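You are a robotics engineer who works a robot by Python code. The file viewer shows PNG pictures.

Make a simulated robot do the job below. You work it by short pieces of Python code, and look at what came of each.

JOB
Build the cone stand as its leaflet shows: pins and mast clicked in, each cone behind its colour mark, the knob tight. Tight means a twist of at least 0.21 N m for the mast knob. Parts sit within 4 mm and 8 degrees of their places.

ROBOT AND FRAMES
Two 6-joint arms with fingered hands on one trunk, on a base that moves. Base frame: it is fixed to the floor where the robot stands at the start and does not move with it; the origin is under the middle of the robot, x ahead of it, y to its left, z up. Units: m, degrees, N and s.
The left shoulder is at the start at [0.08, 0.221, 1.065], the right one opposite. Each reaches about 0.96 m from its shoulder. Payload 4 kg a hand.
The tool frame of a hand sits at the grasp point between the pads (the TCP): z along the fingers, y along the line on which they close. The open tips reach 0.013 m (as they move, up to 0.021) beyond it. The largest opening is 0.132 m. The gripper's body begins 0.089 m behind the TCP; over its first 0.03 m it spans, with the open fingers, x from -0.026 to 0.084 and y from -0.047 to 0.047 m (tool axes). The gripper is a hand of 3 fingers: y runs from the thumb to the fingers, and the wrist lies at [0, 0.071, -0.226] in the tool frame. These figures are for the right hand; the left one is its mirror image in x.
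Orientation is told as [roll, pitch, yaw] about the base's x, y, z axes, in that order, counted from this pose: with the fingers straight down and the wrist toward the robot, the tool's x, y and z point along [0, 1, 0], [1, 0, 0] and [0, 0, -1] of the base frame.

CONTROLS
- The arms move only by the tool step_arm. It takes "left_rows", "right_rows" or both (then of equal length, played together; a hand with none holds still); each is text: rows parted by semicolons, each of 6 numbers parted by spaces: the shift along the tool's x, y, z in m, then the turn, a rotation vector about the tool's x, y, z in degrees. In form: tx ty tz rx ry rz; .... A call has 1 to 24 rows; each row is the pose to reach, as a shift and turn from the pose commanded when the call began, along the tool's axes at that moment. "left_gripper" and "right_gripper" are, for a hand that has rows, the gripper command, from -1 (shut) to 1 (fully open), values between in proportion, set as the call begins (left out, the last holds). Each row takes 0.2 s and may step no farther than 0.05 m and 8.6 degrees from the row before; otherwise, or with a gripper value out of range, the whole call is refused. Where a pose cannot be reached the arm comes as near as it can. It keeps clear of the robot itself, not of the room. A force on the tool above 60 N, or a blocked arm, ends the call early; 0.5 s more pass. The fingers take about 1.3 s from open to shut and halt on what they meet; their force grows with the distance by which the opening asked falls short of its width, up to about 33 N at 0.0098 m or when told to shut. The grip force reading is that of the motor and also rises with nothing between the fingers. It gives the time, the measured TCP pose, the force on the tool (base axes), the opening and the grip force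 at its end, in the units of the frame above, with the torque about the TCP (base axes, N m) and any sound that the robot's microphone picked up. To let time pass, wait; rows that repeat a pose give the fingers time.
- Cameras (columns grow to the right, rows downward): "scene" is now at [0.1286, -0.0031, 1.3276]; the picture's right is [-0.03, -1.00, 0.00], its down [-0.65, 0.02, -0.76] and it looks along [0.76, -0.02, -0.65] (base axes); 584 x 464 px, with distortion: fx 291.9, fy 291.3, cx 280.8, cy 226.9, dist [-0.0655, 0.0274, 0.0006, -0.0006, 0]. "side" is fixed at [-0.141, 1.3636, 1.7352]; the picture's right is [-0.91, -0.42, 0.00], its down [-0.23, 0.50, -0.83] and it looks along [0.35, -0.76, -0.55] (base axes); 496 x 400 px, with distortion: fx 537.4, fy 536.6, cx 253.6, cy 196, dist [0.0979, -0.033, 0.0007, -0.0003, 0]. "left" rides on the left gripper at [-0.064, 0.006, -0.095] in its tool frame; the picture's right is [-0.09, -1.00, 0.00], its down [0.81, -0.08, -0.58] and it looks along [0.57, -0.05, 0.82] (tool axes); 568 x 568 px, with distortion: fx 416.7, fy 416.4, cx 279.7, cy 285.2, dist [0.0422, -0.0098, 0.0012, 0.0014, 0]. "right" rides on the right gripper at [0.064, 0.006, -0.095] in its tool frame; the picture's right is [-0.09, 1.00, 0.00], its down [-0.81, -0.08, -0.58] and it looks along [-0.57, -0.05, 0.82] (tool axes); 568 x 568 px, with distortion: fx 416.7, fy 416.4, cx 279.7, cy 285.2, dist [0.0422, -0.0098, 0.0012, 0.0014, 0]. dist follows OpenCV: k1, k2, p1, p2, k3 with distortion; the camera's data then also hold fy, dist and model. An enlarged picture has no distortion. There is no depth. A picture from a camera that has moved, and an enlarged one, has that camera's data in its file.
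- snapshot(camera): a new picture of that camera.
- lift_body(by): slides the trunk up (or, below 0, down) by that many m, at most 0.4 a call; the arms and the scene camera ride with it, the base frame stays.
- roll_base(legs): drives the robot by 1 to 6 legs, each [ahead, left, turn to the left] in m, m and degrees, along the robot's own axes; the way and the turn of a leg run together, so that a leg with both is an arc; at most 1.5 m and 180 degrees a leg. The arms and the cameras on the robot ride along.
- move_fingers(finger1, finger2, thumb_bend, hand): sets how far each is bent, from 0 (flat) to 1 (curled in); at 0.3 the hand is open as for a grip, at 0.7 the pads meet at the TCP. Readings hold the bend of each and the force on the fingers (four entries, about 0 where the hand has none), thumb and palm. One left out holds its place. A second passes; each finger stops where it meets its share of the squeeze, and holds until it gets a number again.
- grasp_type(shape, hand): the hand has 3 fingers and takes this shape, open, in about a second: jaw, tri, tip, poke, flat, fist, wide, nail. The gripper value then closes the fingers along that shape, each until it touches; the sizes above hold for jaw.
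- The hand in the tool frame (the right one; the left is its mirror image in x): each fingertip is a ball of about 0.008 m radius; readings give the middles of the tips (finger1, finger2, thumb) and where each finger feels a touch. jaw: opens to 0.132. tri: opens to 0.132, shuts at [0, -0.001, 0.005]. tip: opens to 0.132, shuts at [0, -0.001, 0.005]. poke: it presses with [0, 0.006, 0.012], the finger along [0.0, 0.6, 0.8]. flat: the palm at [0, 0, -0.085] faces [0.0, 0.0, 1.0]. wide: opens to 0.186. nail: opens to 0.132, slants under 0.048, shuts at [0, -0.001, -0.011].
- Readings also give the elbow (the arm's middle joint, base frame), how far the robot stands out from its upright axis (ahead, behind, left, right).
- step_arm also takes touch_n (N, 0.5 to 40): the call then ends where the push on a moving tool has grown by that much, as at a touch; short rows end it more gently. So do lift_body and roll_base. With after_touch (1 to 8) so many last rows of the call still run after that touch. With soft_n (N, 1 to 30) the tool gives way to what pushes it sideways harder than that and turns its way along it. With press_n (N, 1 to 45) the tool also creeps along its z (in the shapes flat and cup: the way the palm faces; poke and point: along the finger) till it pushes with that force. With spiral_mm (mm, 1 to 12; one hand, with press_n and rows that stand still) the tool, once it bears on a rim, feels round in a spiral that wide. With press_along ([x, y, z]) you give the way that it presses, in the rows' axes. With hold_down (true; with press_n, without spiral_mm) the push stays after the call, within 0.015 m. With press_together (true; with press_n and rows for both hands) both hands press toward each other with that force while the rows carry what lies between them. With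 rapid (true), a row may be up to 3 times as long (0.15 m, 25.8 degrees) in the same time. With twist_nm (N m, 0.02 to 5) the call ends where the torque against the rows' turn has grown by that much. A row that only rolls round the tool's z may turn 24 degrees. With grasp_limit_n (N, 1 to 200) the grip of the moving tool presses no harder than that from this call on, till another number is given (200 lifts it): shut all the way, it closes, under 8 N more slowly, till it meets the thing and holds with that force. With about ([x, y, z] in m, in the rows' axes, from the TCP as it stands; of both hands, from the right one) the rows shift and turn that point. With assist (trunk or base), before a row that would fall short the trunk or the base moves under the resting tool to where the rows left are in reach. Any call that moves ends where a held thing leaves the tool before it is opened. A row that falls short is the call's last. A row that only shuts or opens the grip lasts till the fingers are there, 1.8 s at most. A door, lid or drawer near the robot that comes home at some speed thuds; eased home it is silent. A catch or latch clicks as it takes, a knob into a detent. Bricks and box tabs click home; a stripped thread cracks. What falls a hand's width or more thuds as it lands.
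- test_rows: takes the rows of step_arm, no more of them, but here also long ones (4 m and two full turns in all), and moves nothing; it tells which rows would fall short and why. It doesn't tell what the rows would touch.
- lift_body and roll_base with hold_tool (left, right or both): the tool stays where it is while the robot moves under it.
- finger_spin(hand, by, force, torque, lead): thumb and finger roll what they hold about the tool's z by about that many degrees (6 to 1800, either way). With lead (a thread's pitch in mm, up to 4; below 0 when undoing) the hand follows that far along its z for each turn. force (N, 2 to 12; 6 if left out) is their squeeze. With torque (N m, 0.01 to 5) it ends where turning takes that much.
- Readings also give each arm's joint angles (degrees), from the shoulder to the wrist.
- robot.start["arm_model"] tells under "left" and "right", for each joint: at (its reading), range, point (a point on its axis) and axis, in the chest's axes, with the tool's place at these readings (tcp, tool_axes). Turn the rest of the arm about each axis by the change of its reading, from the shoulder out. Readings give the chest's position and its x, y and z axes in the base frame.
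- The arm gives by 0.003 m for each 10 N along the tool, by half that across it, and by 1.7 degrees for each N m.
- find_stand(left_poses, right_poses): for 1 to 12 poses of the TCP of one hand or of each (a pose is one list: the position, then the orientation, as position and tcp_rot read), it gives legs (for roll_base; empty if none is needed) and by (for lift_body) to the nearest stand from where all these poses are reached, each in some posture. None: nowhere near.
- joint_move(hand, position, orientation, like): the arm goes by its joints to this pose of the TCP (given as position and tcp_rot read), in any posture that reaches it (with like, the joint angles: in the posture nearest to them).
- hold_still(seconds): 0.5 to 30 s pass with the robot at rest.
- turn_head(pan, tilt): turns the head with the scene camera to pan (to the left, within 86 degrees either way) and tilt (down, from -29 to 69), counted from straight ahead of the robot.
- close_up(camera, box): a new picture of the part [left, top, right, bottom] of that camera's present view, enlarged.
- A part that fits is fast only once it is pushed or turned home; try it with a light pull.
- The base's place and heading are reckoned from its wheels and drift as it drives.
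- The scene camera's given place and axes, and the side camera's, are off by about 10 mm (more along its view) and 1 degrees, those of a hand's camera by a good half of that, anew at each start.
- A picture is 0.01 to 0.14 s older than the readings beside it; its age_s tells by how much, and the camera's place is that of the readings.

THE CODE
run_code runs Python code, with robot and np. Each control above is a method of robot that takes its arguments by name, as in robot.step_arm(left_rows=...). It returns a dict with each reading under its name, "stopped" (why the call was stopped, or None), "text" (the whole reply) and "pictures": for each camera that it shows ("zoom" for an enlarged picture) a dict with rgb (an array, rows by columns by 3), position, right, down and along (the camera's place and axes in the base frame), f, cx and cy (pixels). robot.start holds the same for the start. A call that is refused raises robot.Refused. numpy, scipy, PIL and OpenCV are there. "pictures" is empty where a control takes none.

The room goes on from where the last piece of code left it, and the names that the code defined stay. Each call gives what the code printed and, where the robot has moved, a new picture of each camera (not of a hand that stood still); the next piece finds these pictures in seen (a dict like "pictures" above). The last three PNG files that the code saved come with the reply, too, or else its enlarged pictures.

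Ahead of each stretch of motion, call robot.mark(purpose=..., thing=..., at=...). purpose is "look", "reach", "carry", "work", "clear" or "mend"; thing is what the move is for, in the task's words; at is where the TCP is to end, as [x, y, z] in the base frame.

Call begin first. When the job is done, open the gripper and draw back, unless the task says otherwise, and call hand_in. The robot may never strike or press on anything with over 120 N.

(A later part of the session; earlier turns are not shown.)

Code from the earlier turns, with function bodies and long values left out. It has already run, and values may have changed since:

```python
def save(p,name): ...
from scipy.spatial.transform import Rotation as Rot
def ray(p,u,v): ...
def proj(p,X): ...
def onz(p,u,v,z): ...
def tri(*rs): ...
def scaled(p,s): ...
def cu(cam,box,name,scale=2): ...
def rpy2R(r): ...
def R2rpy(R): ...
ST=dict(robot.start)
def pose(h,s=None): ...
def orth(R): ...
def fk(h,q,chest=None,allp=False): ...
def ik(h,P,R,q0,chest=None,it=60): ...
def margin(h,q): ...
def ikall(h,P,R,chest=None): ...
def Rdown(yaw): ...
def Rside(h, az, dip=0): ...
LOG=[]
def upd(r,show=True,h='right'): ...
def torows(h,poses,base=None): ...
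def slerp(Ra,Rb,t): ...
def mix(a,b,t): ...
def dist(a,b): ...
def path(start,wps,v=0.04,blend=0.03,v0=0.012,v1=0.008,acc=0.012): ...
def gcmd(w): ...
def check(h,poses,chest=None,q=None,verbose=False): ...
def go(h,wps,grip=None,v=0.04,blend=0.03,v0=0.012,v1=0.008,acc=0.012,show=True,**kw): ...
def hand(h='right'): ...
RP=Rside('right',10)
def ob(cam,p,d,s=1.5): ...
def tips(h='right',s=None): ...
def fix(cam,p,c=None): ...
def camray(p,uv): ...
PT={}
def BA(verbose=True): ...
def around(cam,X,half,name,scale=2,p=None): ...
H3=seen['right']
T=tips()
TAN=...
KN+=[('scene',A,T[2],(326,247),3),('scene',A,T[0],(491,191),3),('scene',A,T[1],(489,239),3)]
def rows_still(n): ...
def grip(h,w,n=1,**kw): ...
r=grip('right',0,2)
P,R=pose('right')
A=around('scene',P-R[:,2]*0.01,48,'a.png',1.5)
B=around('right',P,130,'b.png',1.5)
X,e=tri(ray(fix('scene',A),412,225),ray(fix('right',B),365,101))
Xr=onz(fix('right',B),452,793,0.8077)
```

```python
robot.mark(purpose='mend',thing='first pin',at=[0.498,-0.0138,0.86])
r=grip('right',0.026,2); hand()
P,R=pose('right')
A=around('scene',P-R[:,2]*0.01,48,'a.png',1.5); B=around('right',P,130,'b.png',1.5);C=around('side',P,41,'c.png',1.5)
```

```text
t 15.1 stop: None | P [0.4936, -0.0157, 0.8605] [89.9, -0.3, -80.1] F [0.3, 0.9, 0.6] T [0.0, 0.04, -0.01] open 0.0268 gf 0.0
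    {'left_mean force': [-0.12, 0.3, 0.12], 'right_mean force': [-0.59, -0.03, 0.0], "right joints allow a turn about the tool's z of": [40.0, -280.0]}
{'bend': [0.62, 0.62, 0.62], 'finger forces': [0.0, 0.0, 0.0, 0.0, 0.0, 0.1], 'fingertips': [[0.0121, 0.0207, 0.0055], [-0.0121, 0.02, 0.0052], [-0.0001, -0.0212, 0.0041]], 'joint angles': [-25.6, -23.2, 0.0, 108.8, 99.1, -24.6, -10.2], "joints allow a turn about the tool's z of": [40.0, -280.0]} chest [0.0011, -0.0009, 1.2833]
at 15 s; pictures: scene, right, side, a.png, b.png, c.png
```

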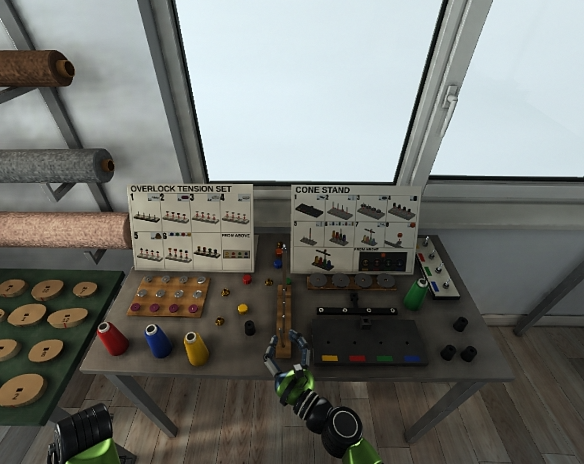

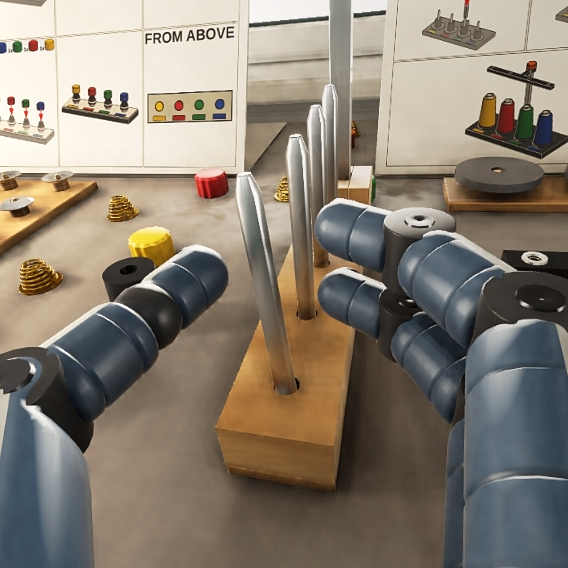

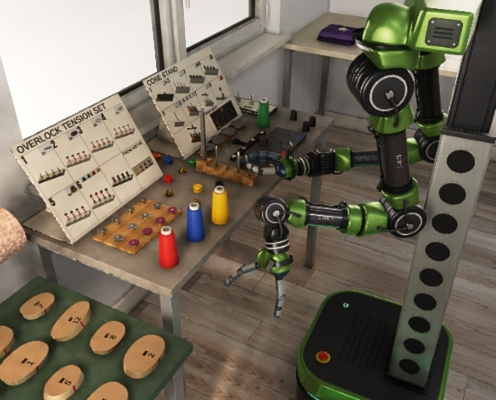

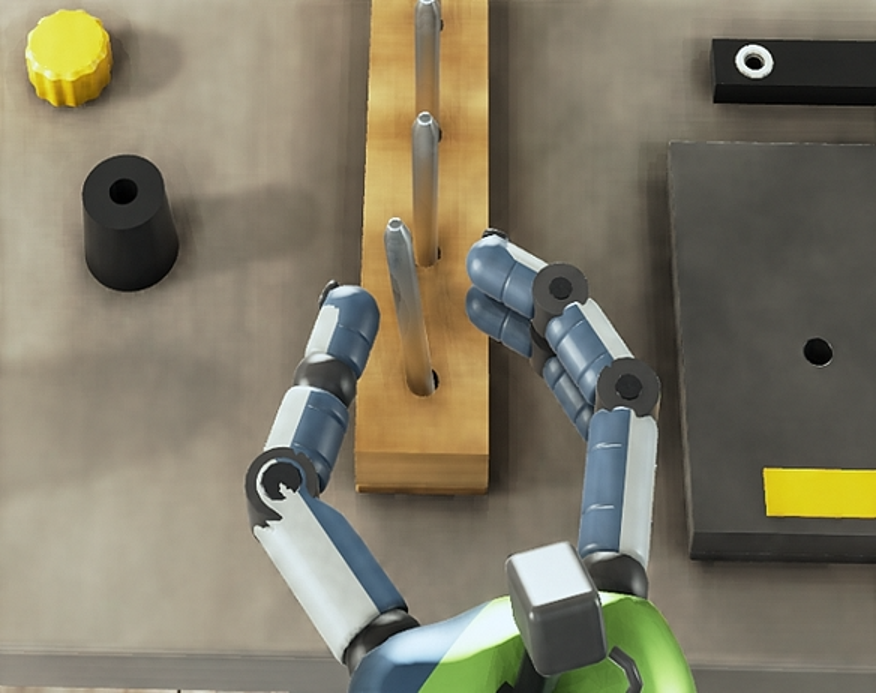

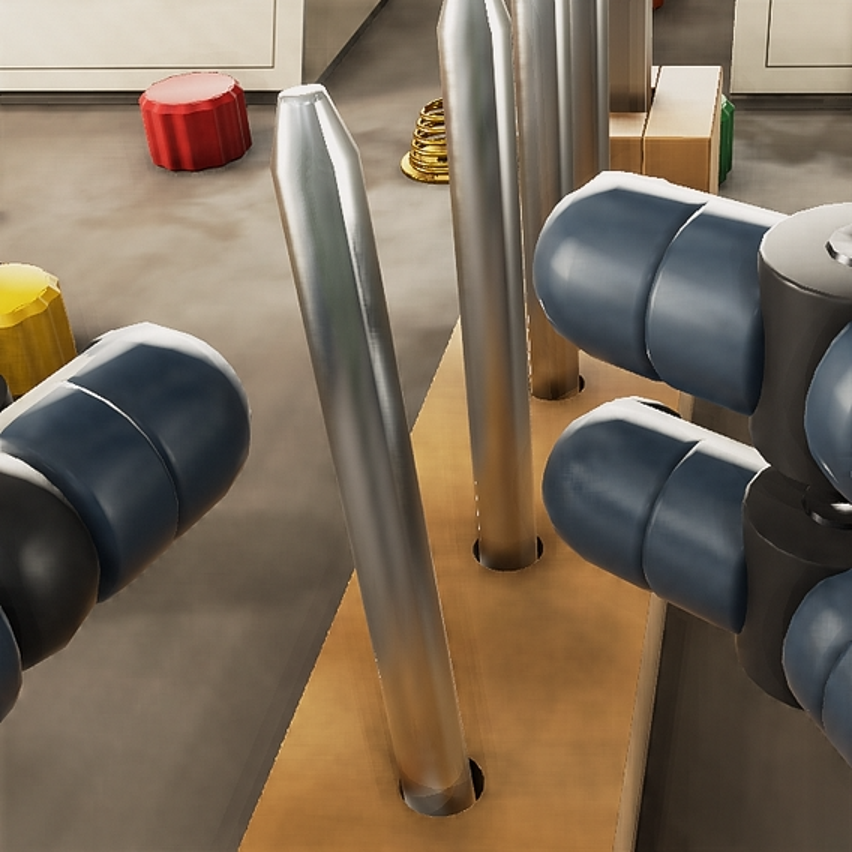

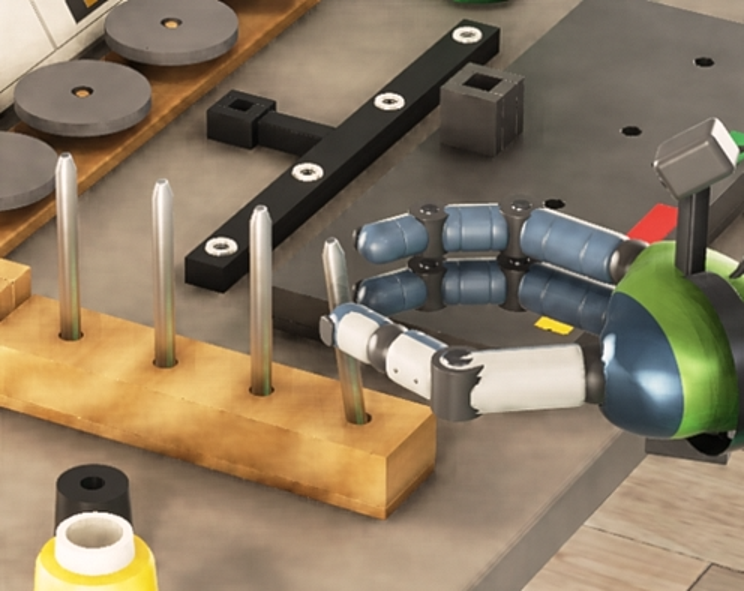

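```python
X,e=tri(ray(fix('scene',A),394,224),ray(fix('right',B),302,91),ray(fix('side',C),332,240)); print(X,e,'tool',R.T@(X-P))
Xr=onz(fix('right',B),441,786,0.8077); print('hole',Xr,'tool',R.T@(Xr-P))
print('hole2',onz(fix('right',B),508,551,0.8077),PT['r2'])
ax=X-Xr; ax/=np.linalg.norm(ax); print(R.T@ax, np.degrees(np.arccos(ax[2])))
for l in LOG[-5:]:
    print(l['right_position'],l['right_tcp_rot'],fk('right',l['right_joint angles'],l['chest position'])[0], l['left_position'])
```

```text
[ 0.506  -0.0054  0.8864] [0.7, 0.6, 0.4] tool [ 0.026  -0.0078  0.0139]
hole [ 0.4988 -0.0118  0.8077] tool [-0.0528 -0.0032  0.0059]
hole2 [ 0.5411 -0.0144  0.8077] [ 0.5399 -0.0163  0.8077]
[ 0.9931 -0.0585  0.1016] 6.973775684905601
[0.4399, -0.0449, 0.8991] [89.9, 0.2, -80.1] [ 0.4397 -0.0461  0.8998] [0.2819, 0.429, 0.7406]
[0.4983, -0.0135, 0.8588] [89.9, -0.3, -80.1] [ 0.4981 -0.0143  0.8592] [0.282, 0.4291, 0.7406]
[0.4931, -0.0141, 0.8606] [89.9, -0.2, -80.1] [ 0.4929 -0.0154  0.8599] [0.282, 0.4291, 0.7406]
[0.4932, -0.0151, 0.86] [89.9, -0.2, -80.1] [ 0.4919 -0.0157  0.8604] [0.281, 0.4283, 0.7404]
[0.4936, -0.0157, 0.8605] [89.9, -0.3, -80.1] [ 0.4933 -0.0162  0.8599] [0.2814, 0.4282, 0.7403]
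at 15 s; pictures: none, as the robot has not moved
```

```python
def rel(h,steps,g=None,show=True,**kw):
    a={h+'_rows':'; '.join(' '.join('%.5f'%x for x in (list(s)+[0,0,0])[:6]) for s in steps)}
    if g is not None: a[h+'_gripper']=gcmd(g)
    return upd(robot.step_arm(**a,**kw),show,h)
s=np.array([0,-0.0058,0.0098,0,-5.6,-3.2])
r=rel('right',[s*0.35,s*0.75,s],g=0.020)
P,R=pose('right')
A=around('scene',P-R[:,2]*0.01,48,'a.png',1.5); B=around('right',P,130,'b.png',1.5);C=around('side',P,41,'c.png',1.5); hand()
```

```text
t 16.2 stop: None | P [0.5019, -0.0074, 0.8594] [84.7, -3.4, -79.6] F [-0.4, -0.3, -0.5] T [-0.02, 0.0, 0.06] open 0.0202 gf 0.2
    {"right joints allow a turn about the tool's z of": [40.0, -280.0]}
{'bend': [0.64, 0.64, 0.64], 'finger forces': [0.0, 0.0, 0.0, 0.0, 0.0, 0.1], 'fingertips': [[0.0123, 0.0164, 0.005], [-0.0117, 0.0171, 0.0051], [-0.0001, -0.0183, 0.0046]], 'joint angles': [-26.1, -21.8, 0.0, 111.9, 74.7, -25.0, 14.8], "joints allow a turn about the tool's z of": [40.0, -280.0]} chest [0.0012, -0.0008, 1.2833]
at 16 s; pictures: scene, right, side, a.png, b.png, c.png
```

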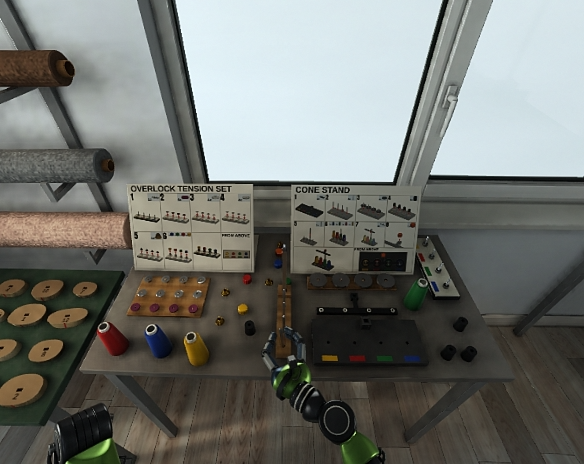

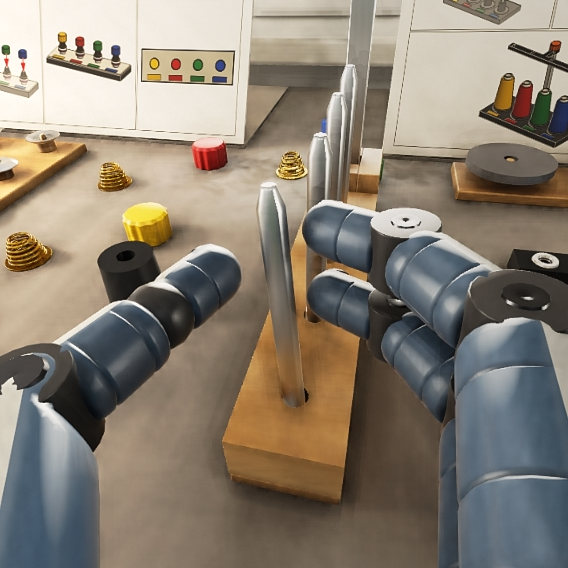

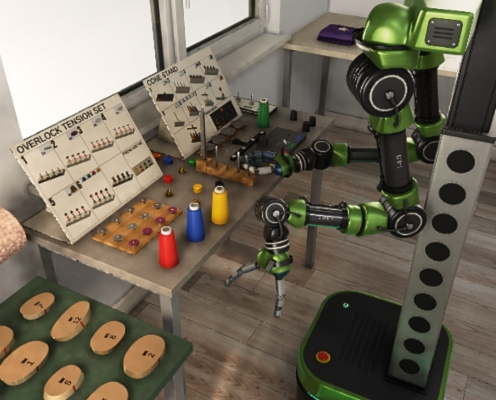

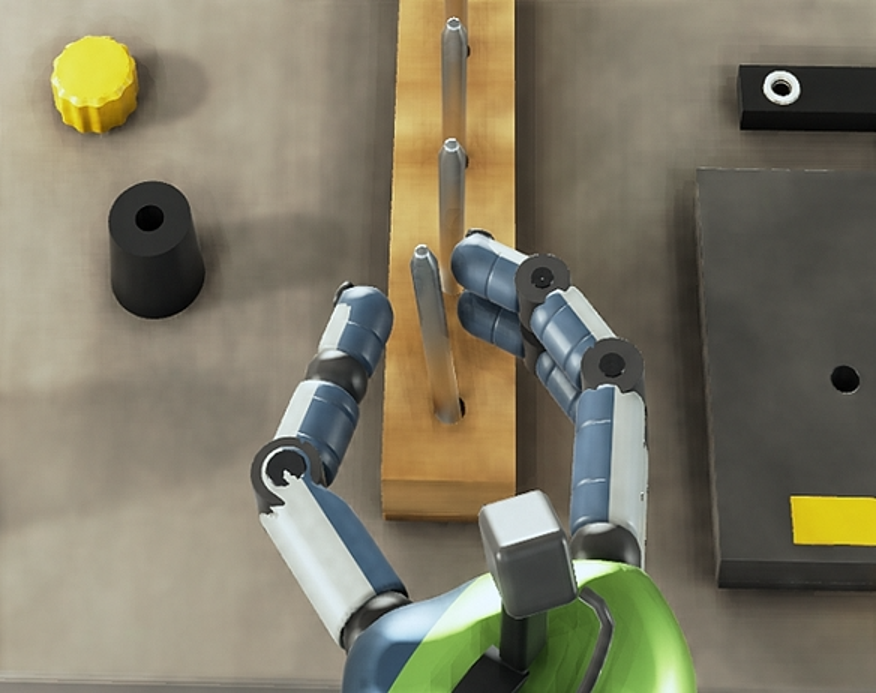

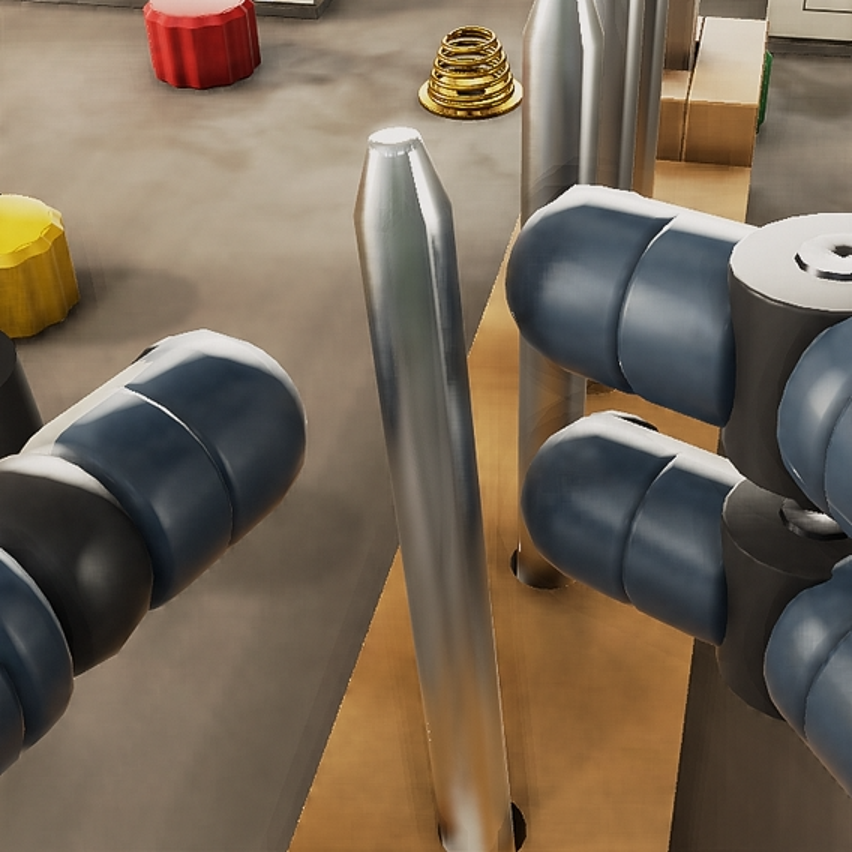

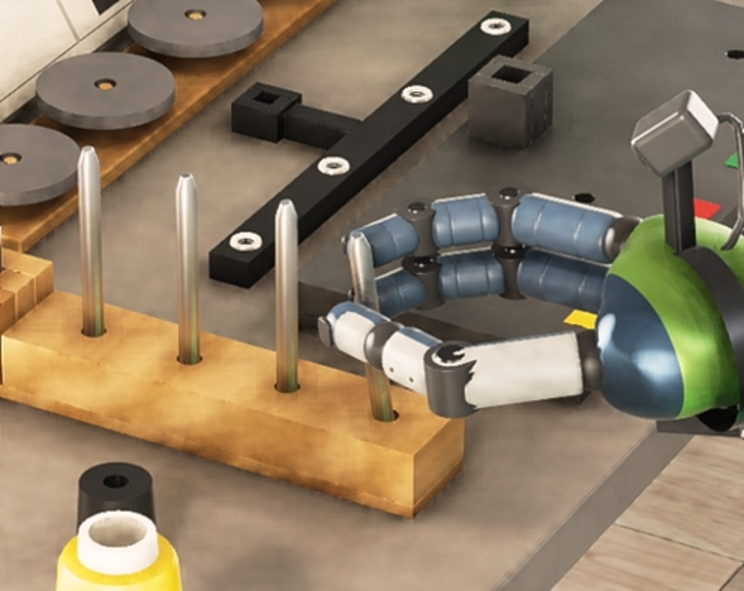

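```python
r=grip('right',0,2,grasp_limit_n=10); hand()
P,R=pose('right')
A=around('scene',P-R[:,2]*0.01,48,'a.png',1.5); B=around('right',P,130,'b.png',1.5)
```

```text
t 17.6 stop: None | P [0.502, -0.0075, 0.8595] [84.7, -3.4, -79.6] F [0.4, -0.8, -1.2] T [0.0, -0.02, 0.01] open 0.0057 gf 10.1
    {'left_mean force': [0.11, 0.18, -0.25], 'right_mean force': [-0.04, -0.46, 0.01], 'right_touch': [[0.0108, 0.004, 0.0029], [-0.0117, 0.0052, 0.003], [0.0002, -0.0028, 0.0015]], "right joints allow a turn about the tool's z of": [40.0, -280.0]}
{'bend': [0.69, 0.69, 0.69], 'finger forces': [4.5, 4.1, 0.0, 0.0, 8.4, 0.1], 'fingertips': [[0.0121, 0.009, 0.0054], [-0.0122, 0.0107, 0.0056], [-0.0002, -0.009, 0.003]], 'touch': [[0.0108, 0.004, 0.0029], [-0.0117, 0.0052, 0.003], [0.0002, -0.0028, 0.0015]], 'joint angles': [-26.1, -21.8, 0.0, 111.9, 74.8, -25.0, 14.7], "joints allow a turn about the tool's z of": [40.0, -280.0]} chest [0.0012, -0.0009, 1.2833]
at 18 s; pictures: scene, right, side, a.png, b.png
```

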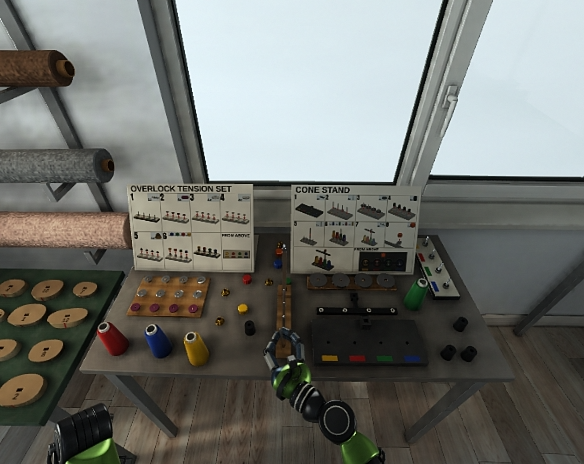

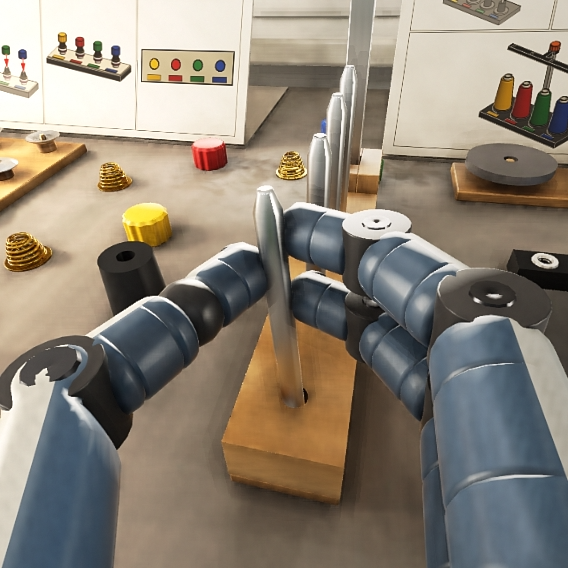

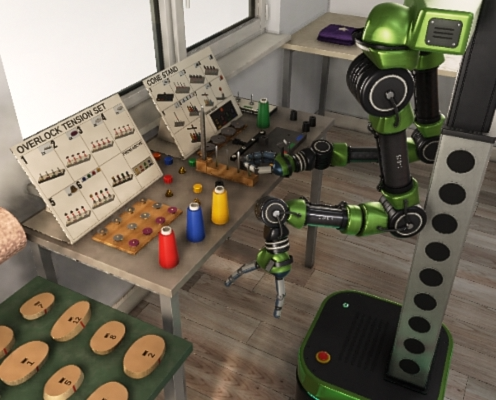

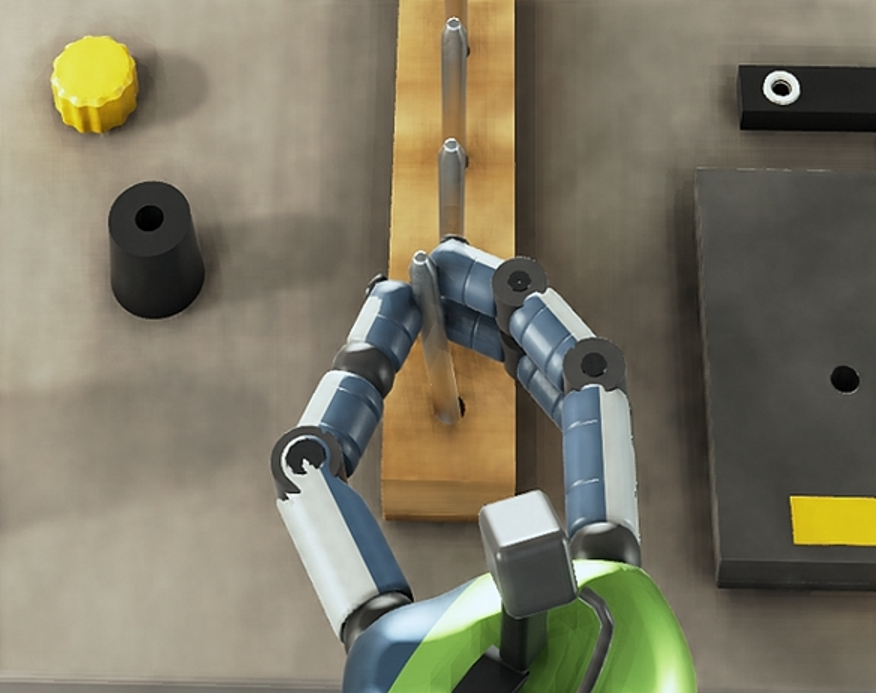

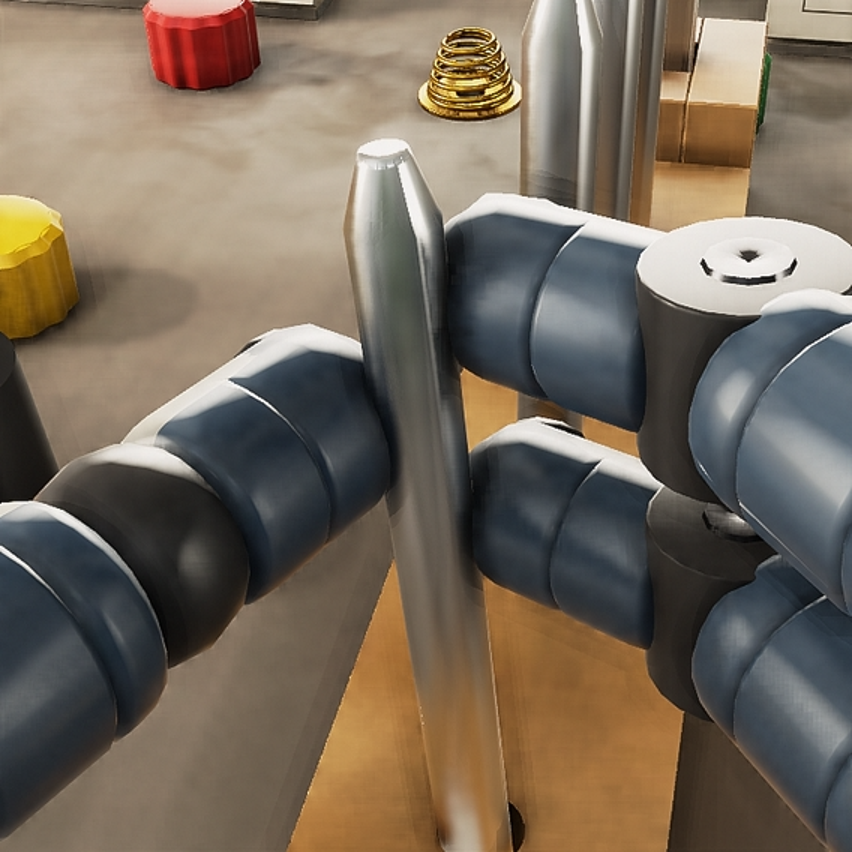

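```python
EST={h:pose(h) for h in('left','right')}
def est(h): return EST[h]
def _after(h,pred,r,gain=0.35):
    m=pose(h)
    if r['stopped'] or pred is None or dist(pred,m)>0.004: EST[h]=m
    else: EST[h]=mix(pred,m,gain)
def go(h,wps,grip=None,v=0.04,blend=0.03,v0=0.012,v1=0.008,acc=0.012,show=True,hold=0,**kw):
    base=est(h); ps=path(base,wps,v,blend,v0,v1,acc); c=check(h,ps)
    assert c['margin']>1 and c['err']<0.002,c
    ps=ps+[ps[-1]]*hold
    for i in range(0,len(ps),24):
        a={h+'_rows':torows(h,ps[i:i+24],base)}
        if grip is not None and i==0: a[h+'_gripper']=gcmd(grip)
        r=upd(robot.step_arm(**a,**kw),show,h)
        base=ps[min(i+23,len(ps)-1)]
        if r['stopped']: break
    _after(h,None if 'press_n' in kw or 'soft_n' in kw else base,r)
    return r
def rel(h,steps,g=None,show=True,**kw):
    steps=[np.array((list(s)+[0,0,0])[:6],float) for s in steps]
    a={h+'_rows':'; '.join(' '.join('%.5f'%x for x in s) for s in steps)}
    if g is not None: a[h+'_gripper']=gcmd(g)
    P,R=est(h); s=steps[-1]
    r=upd(robot.step_arm(**a,**kw),show,h)
    _after(h,None if ('press_n' in kw or 'soft_n' in kw or 'about' in kw) else (P+R@s[:3],R@Rot.from_rotvec(np.radians(s[3:])).as_matrix()),r)
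    return r
def grip(h,w,n=1,**kw): return rel(h,[[0,0,0]]*n,g=w,**kw)
_upd=upd
def upd(r,show=True,h='right'):
    _upd(r,False,h)
    if show:
        print('t',r.get('clock'),'stop:',r.get('stopped'),'| P',r.get(h+'_position'),r.get(h+'_tcp_rot'),'F',r.get(h+'_force'),r.get(h+'_mean force',''),'T',r.get(h+'_wrist_torque'),'open',r.get(h+'_opening'),'gf',r.get(h+'_grasp_force'))
        extra={k:v for k,v in r.items() if k not in robot.start and not any(s in k for s in('mean force','_touch','joints allow'))}
        if extra: print('   ',extra)
        known=set(r.keys())
        for line in r['text'].split('\n'):
            if line.split(':')[0] not in known: print('   TEXT',line)
    return r
def hand(h='right'):
    print({k[len(h)+1:]:v for k,v in LOG[-1].items() if k.startswith(h) and any(s in k for s in('finger','joint angles','touch'))},'chest',ST['chest position'])
P,R=est('right')
hv=PT['h4'].copy(); hv[2]=0.890
robot.mark(purpose='carry',thing='first pin',at=hv.tolist())
r=go('right',[(P+R[:,0]*0.048,R),(hv+[0,0,0.015],RP),(hv,RP)],blend=[0.018,0.015],v=0.04,v0=0.008,acc=0.007); hand()
P,R=pose('right'); tip=P-R[:,0]*0.075
A=around('scene',tip,48,'a.png',1.5); B=around('right',tip,60,'b.png',1.5);C=around('side',tip+[0,0,0.03],41,'c.png',1.5)
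```

```text
t 19.8 stop: None | P [0.5002, -0.1715, 0.9065] [87.0, -1.6, -79.9] F [1.0, 0.3, -0.6]  T [-0.03, -0.03, 0.02] open 0.0048 gf 10.2
    {'right hand out of reach, approached as far as the arm can': "row 8 (row 8: the arm would meet the robot's body; short by 0.011 m and 0.0 degrees)"}
{'finger forces': [4.5, 4.1, 0.0, 0.0, 8.8, 0.0], 'fingertips': [[0.0121, 0.009, 0.0054], [-0.0115, 0.0097, 0.0051], [-0.0002, -0.009, 0.003]], 'touch': [[0.0113, 0.0042, 0.0032], [-0.0123, 0.004, 0.0036], [0.0, -0.0033, 0.002]], 'joint angles': [15.9, -25.2, 0.0, 120.1, 84.2, -66.4, 7.4]} chest [0.001, -0.0009, 1.2833]
at 20 s; pictures: scene, right, side, a.png, b.png, c.png
```

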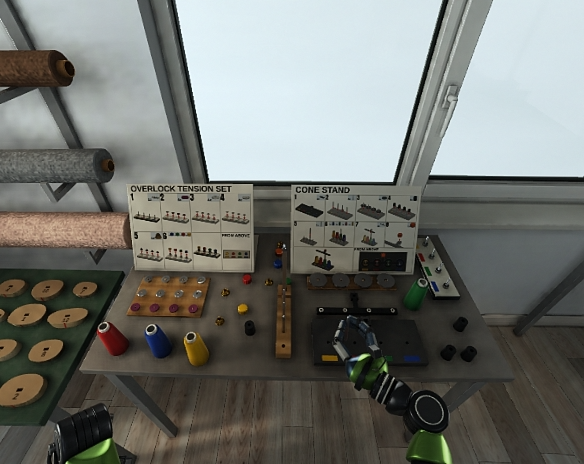

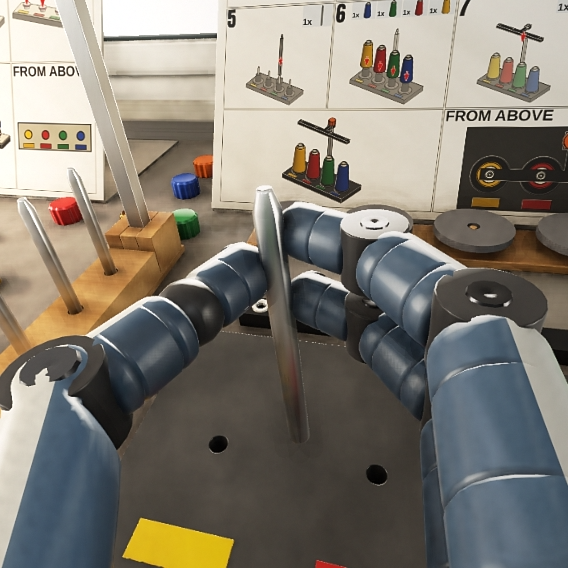

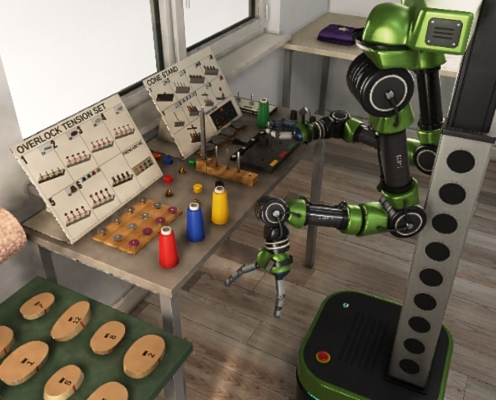

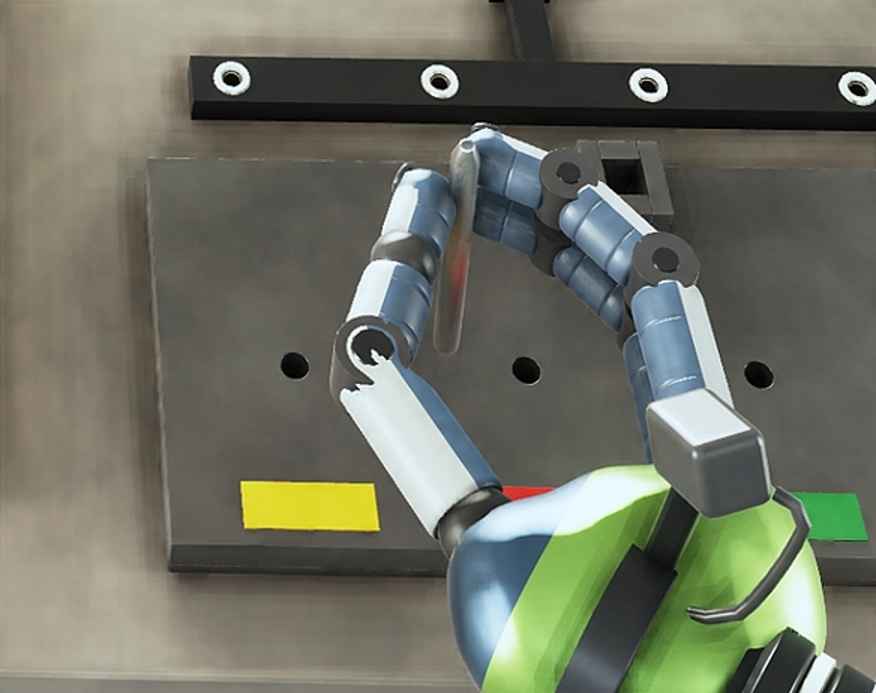

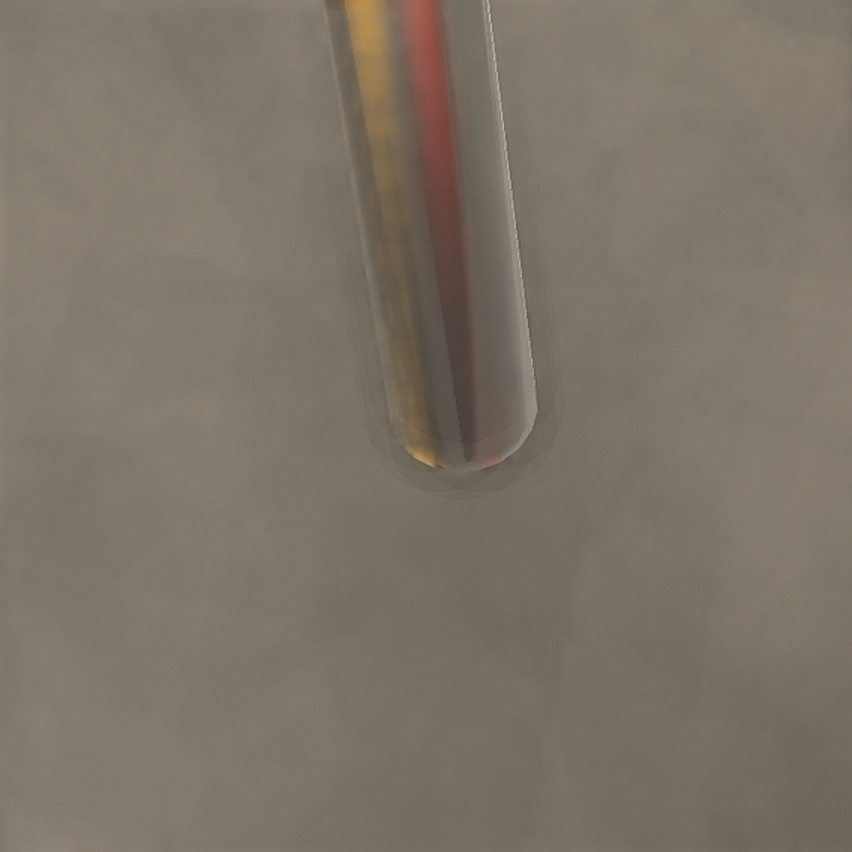

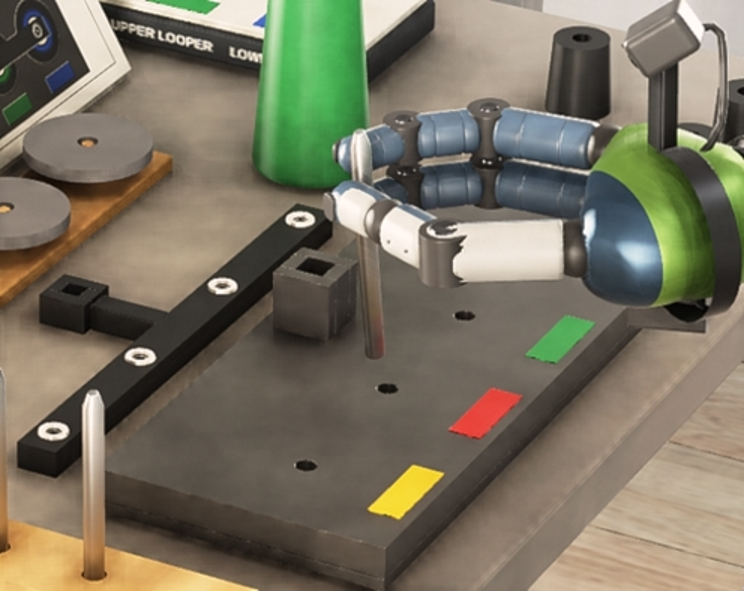

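```python
EST['right']=pose('right')
P,R=pose('right'); H4=seen['right']
Xt,e=tri(ray(fix('scene',A),467,147),ray(fix('right',H4),264,188),ray(fix('side',C),359,132)); print('top',R.T@(Xt-P),e)
Xb,e=tri(ray(fix('scene',A),448,342),ray(fix('right',B),463,415),ray(fix('side',C),374,351)); print('bot',R.T@(Xb-P),e)
print(onz(fix('right',H4),218,443.5,0.8015),PT['h1'],onz(fix('right',H4),376.5,475,0.8015),PT['h2'])
def test(h,wps,base=None):
    t=robot.test_rows(**{h+'_rows':torows(h,[(np.array(p,float),r) for p,r in wps],base or est(h))}); return t['text']
for az in(-10,-25,-35,-45):
    print(az,test('right',[(hv+[0,0,0.015],Rside('right',az)),(hv-[0,0,0.035],Rside('right',az))]), check('right',[(hv,Rside('right',az))]))
```

```text
top [ 0.027  -0.0003 -0.0004] [0.7, 1.0, 0.8]
bot [-0.071   0.0026 -0.0026] [0.8, 0.5, 0.3]
[ 0.5076 -0.1352  0.8015] [ 0.5062 -0.1368  0.8014] [ 0.5027 -0.2078  0.8015] [ 0.5019 -0.2084  0.8015]
-10 right hand would fall short: row 1, 2 (row 1: the arm would meet the robot's body; short by 0.181 m and 20.0 degrees; another posture of the arm reaches the last pose; with assist the robot looks for a place from which the rows are in reach)
right fingertips at the last pose, as now bent (base frame): [[0.496, -0.364, 0.868], [0.496, -0.364, 0.844], [0.498, -0.345, 0.856]] {'n': 1, 'margin': 34, 'err': np.float64(0.0), 'jump': 26, 'q': array([ 42., -21.,   0., 113.,  90., -72.,   1.])}
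-25 right hand would fall short: row 1, 2 (row 1: the arm would meet the robot's body; short by 0.181 m and 35.0 degrees; the last pose is in reach with the trunk moved by 0.1 m; with assist the robot looks for a place from which the rows are in reach)
right fingertips at the last pose, as now bent (base frame): [[0.493, -0.364, 0.868], [0.494, -0.364, 0.844], [0.5, -0.346, 0.856]] {'n': 1, 'margin': 31, 'err': np.float64(0.0), 'jump': 22, 'q': array([ 29., -27.,   0., 116.,  91., -44.,  -1.])}
-35 right hand would fall short: row 1, 2 (row 1: the arm would meet the robot's body; short by 0.181 m and 46.0 degrees; the last pose is in reach with the trunk moved by 0.1 m; with assist the robot looks for a place from which the rows are in reach)
right fingertips at the last pose, as now bent (base frame): [[0.492, -0.364, 0.868], [0.492, -0.364, 0.844], [0.501, -0.347, 0.856]] {'n': 1, 'margin': 30, 'err': np.float64(0.0), 'jump': 44, 'q': array([ 17., -28.,   0., 117.,  93., -22.,  -3.])}
-45 right hand would fall short: row 1, 2 (row 1: the arm would meet the robot's body; short by 0.18 m and 55.0 degrees; another posture of the arm reaches the last pose; with assist the robot looks for a place from which the rows are in reach)
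right fingertips at the last pose, as now bent (base frame): [[0.49, -0.363, 0.868], [0.49, -0.363, 0.844], [0.502, -0.349, 0.856]] {'n': 1, 'margin': 31, 'err': np.float64(0.0), 'jump': 65, 'q': array([  6., -27.,   0., 116., 126.,  -1., -36.])}
at 20 s; pictures: scene, side
```

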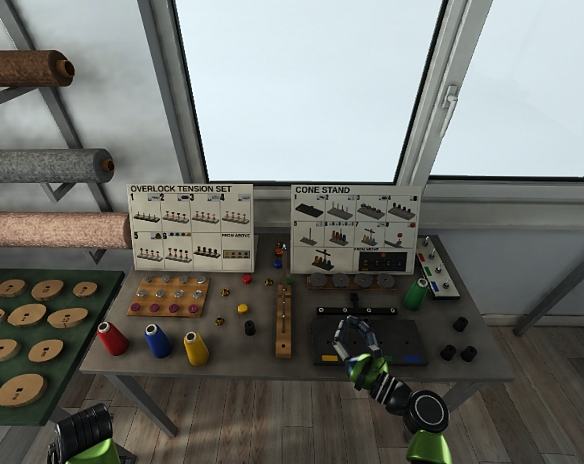

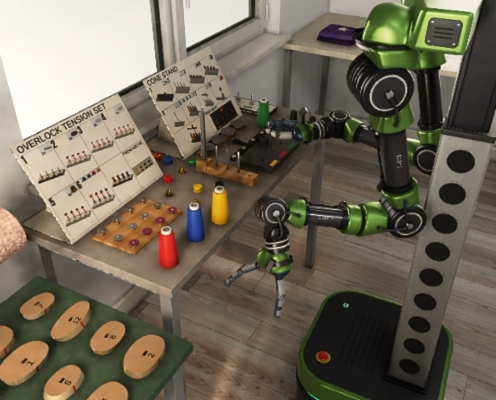

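```python
P,R=est('right')
for up in(0.08,0.10,0.12,0.15):
    dz=np.array([0,0,-up])
    for az in(10,0,-10,-20):
        w=[(P+dz,R),(hv+[0,0,0.015]+dz,Rside('right',az)),(hv-[0,0,0.035]+dz,Rside('right',az))]
        print(up,az,test('right',w).split('\n')[0][:150], check('right',w[-1:])['q'])
```

```text
0.08 10 right hand would fall short: row 2 (row 2: the arm would meet the robot's body; short by 0.176 m and 4.0 degrees; another posture of the arm reaches t [ 50.  -6.   0.  80.  87. -99. -16.]
0.08 0 right hand would fall short: row 2, 3 (row 2: the arm would meet the robot's body; short by 0.176 m and 10.0 degrees; another posture of the arm reach [ 47. -12.   0.  85.  91. -87. -17.]
0.08 -10 right hand would fall short: row 2, 3 (row 2: the arm would meet the robot's body; short by 0.175 m and 19.0 degrees; another posture of the arm reach [ 42. -17.   0.  90.  96. -73. -18.]
0.08 -20 right hand would fall short: row 2, 3 (row 2: the arm would meet the robot's body; short by 0.174 m and 29.0 degrees; another posture of the arm reach [ 34. -21.   0.  92. 103. -56. -22.]
0.1 10 every row is in reach [ 50.  -5.   0.  75.  87. -99. -20.]
0.1 0 every row is in reach [ 47. -11.   0.  81.  91. -87. -20.]
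0.1 -10 every row is in reach [ 42. -16.   0.  85.  97. -73. -22.]
0.1 -20 right hand would fall short: row 2, 3 (row 2: the arm would meet the robot's body; short by 0.169 m and 29.0 degrees; another posture of the arm reach [ 34. -19.   0.  88. 105. -57. -26.]
0.12 10 every row is in reach [ 50.  -3.   0.  70.  86. -99. -24.]
0.12 0 every row is in reach [ 47.  -9.   0.  75.  91. -87. -24.]
0.12 -10 every row is in reach [ 42. -14.   0.  80.  98. -74. -25.]
0.12 -20 every row is in reach [ 34. -18.   0.  83. 107. -58. -30.]
0.15 10 every row is in reach [ 50.  -0.   0.  60.  85. -98. -30.]
0.15 0 every row is in reach [ 47.  -6.   0.  67.  91. -87. -30.]
0.15 -10 every row is in reach [ 42. -11.   0.  71.  99. -74. -31.]
0.15 -20 every row is in reach [ 34. -15.   0.  74. 110. -60. -36.]
at 20 s; pictures: scene, side
```

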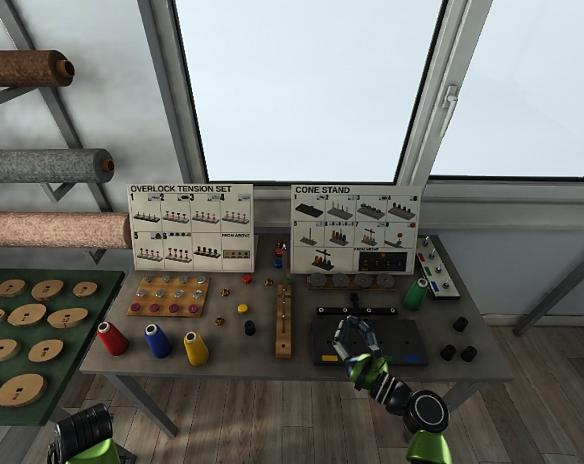

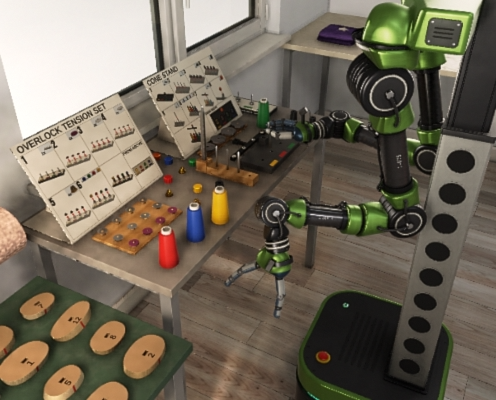

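```python
def test(h,wps,base=None):
    return robot.test_rows(**{h+'_rows':torows(h,[(np.array(p,float),r) for p,r in wps],base or est(h))})['text'].split('\n')[0]
_go=go
def go(h,wps,grip=None,v=0.04,blend=0.03,v0=0.012,v1=0.008,acc=0.012,**kw):
    ps=path(est(h),wps,v,blend,v0,v1,acc)
    if len(ps)>24: ps=[ps[int(i)] for i in np.linspace(0,len(ps)-1,24)]
    t=test(h,ps); assert 'every row' in t,t
    return _go(h,wps,grip,v,blend,v0,v1,acc,**kw)
def minrot(a,b):
    a=a/np.linalg.norm(a); b=b/np.linalg.norm(b); c=np.cross(a,b); s=np.linalg.norm(c)
    return Rot.from_rotvec(c/max(s,1e-12)*np.arctan2(s,a@b)).as_matrix()
def place(Rn,a_tool,b_tool,X):
    Rr=minrot(Rn@a_tool,np.array([0,0,1.]))@Rn
    return np.array(X,float)-Rr@b_tool,Rr
pa=np.array([0.098,-0.0029,0.0022]); pb=np.array([-0.072,0.0026,-0.0026])
tgt=place(Rside('right',0),pa,pb,PT['h4']+[0,0,0.008])
robot.mark(purpose='carry',thing='first pin',at=tgt[0].tolist())
r=upd(robot.lift_body(by=0.11,hold_tool='right')); EST={h:pose(h) for h in EST}
r=go('right',[(tgt[0]+[0,0.01,0.016],tgt[1]),tgt],blend=0.02,v=0.04,v0=0.01,acc=0.008,v1=0.005); hand()
P,R=pose('right'); tip=P+R@pb
A=around('scene',tip+[0,0,0.03],48,'a.png',1.5); B=around('right',tip,60,'b.png',1.5);C=around('side',tip+[0,0,0.03],41,'c.png',1.5)
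```

```text
t 22.0 stop: None | P [0.4996, -0.1715, 0.9056] [87.0, -1.4, -79.9] F [0.6, 0.0, 0.7]  T [0.02, 0.04, 0.0] open 0.0048 gf 10.1
t 24.3 stop: None | P [0.4949, -0.3528, 0.8831] [91.5, 1.0, -89.9] F [1.0, 0.2, 0.5]  T [-0.01, 0.0, 0.0] open 0.0047 gf 10.1
{'finger forces': [4.5, 4.2, 0.0, 0.0, 8.6, 0.0], 'fingertips': [[0.0121, 0.009, 0.0054], [-0.0115, 0.0097, 0.0051], [-0.0002, -0.009, 0.003]], 'touch': [[0.0114, 0.0042, 0.0024], [-0.0123, 0.0048, 0.0027], [0.0004, -0.003, 0.0024]], 'joint angles': [46.9, -11.5, 0.0, 83.5, 92.7, -87.5, -18.2]} chest [0.0012, -0.0003, 1.3933]
at 24 s; pictures: scene, right, left, side, a.png, b.png, c.png
```

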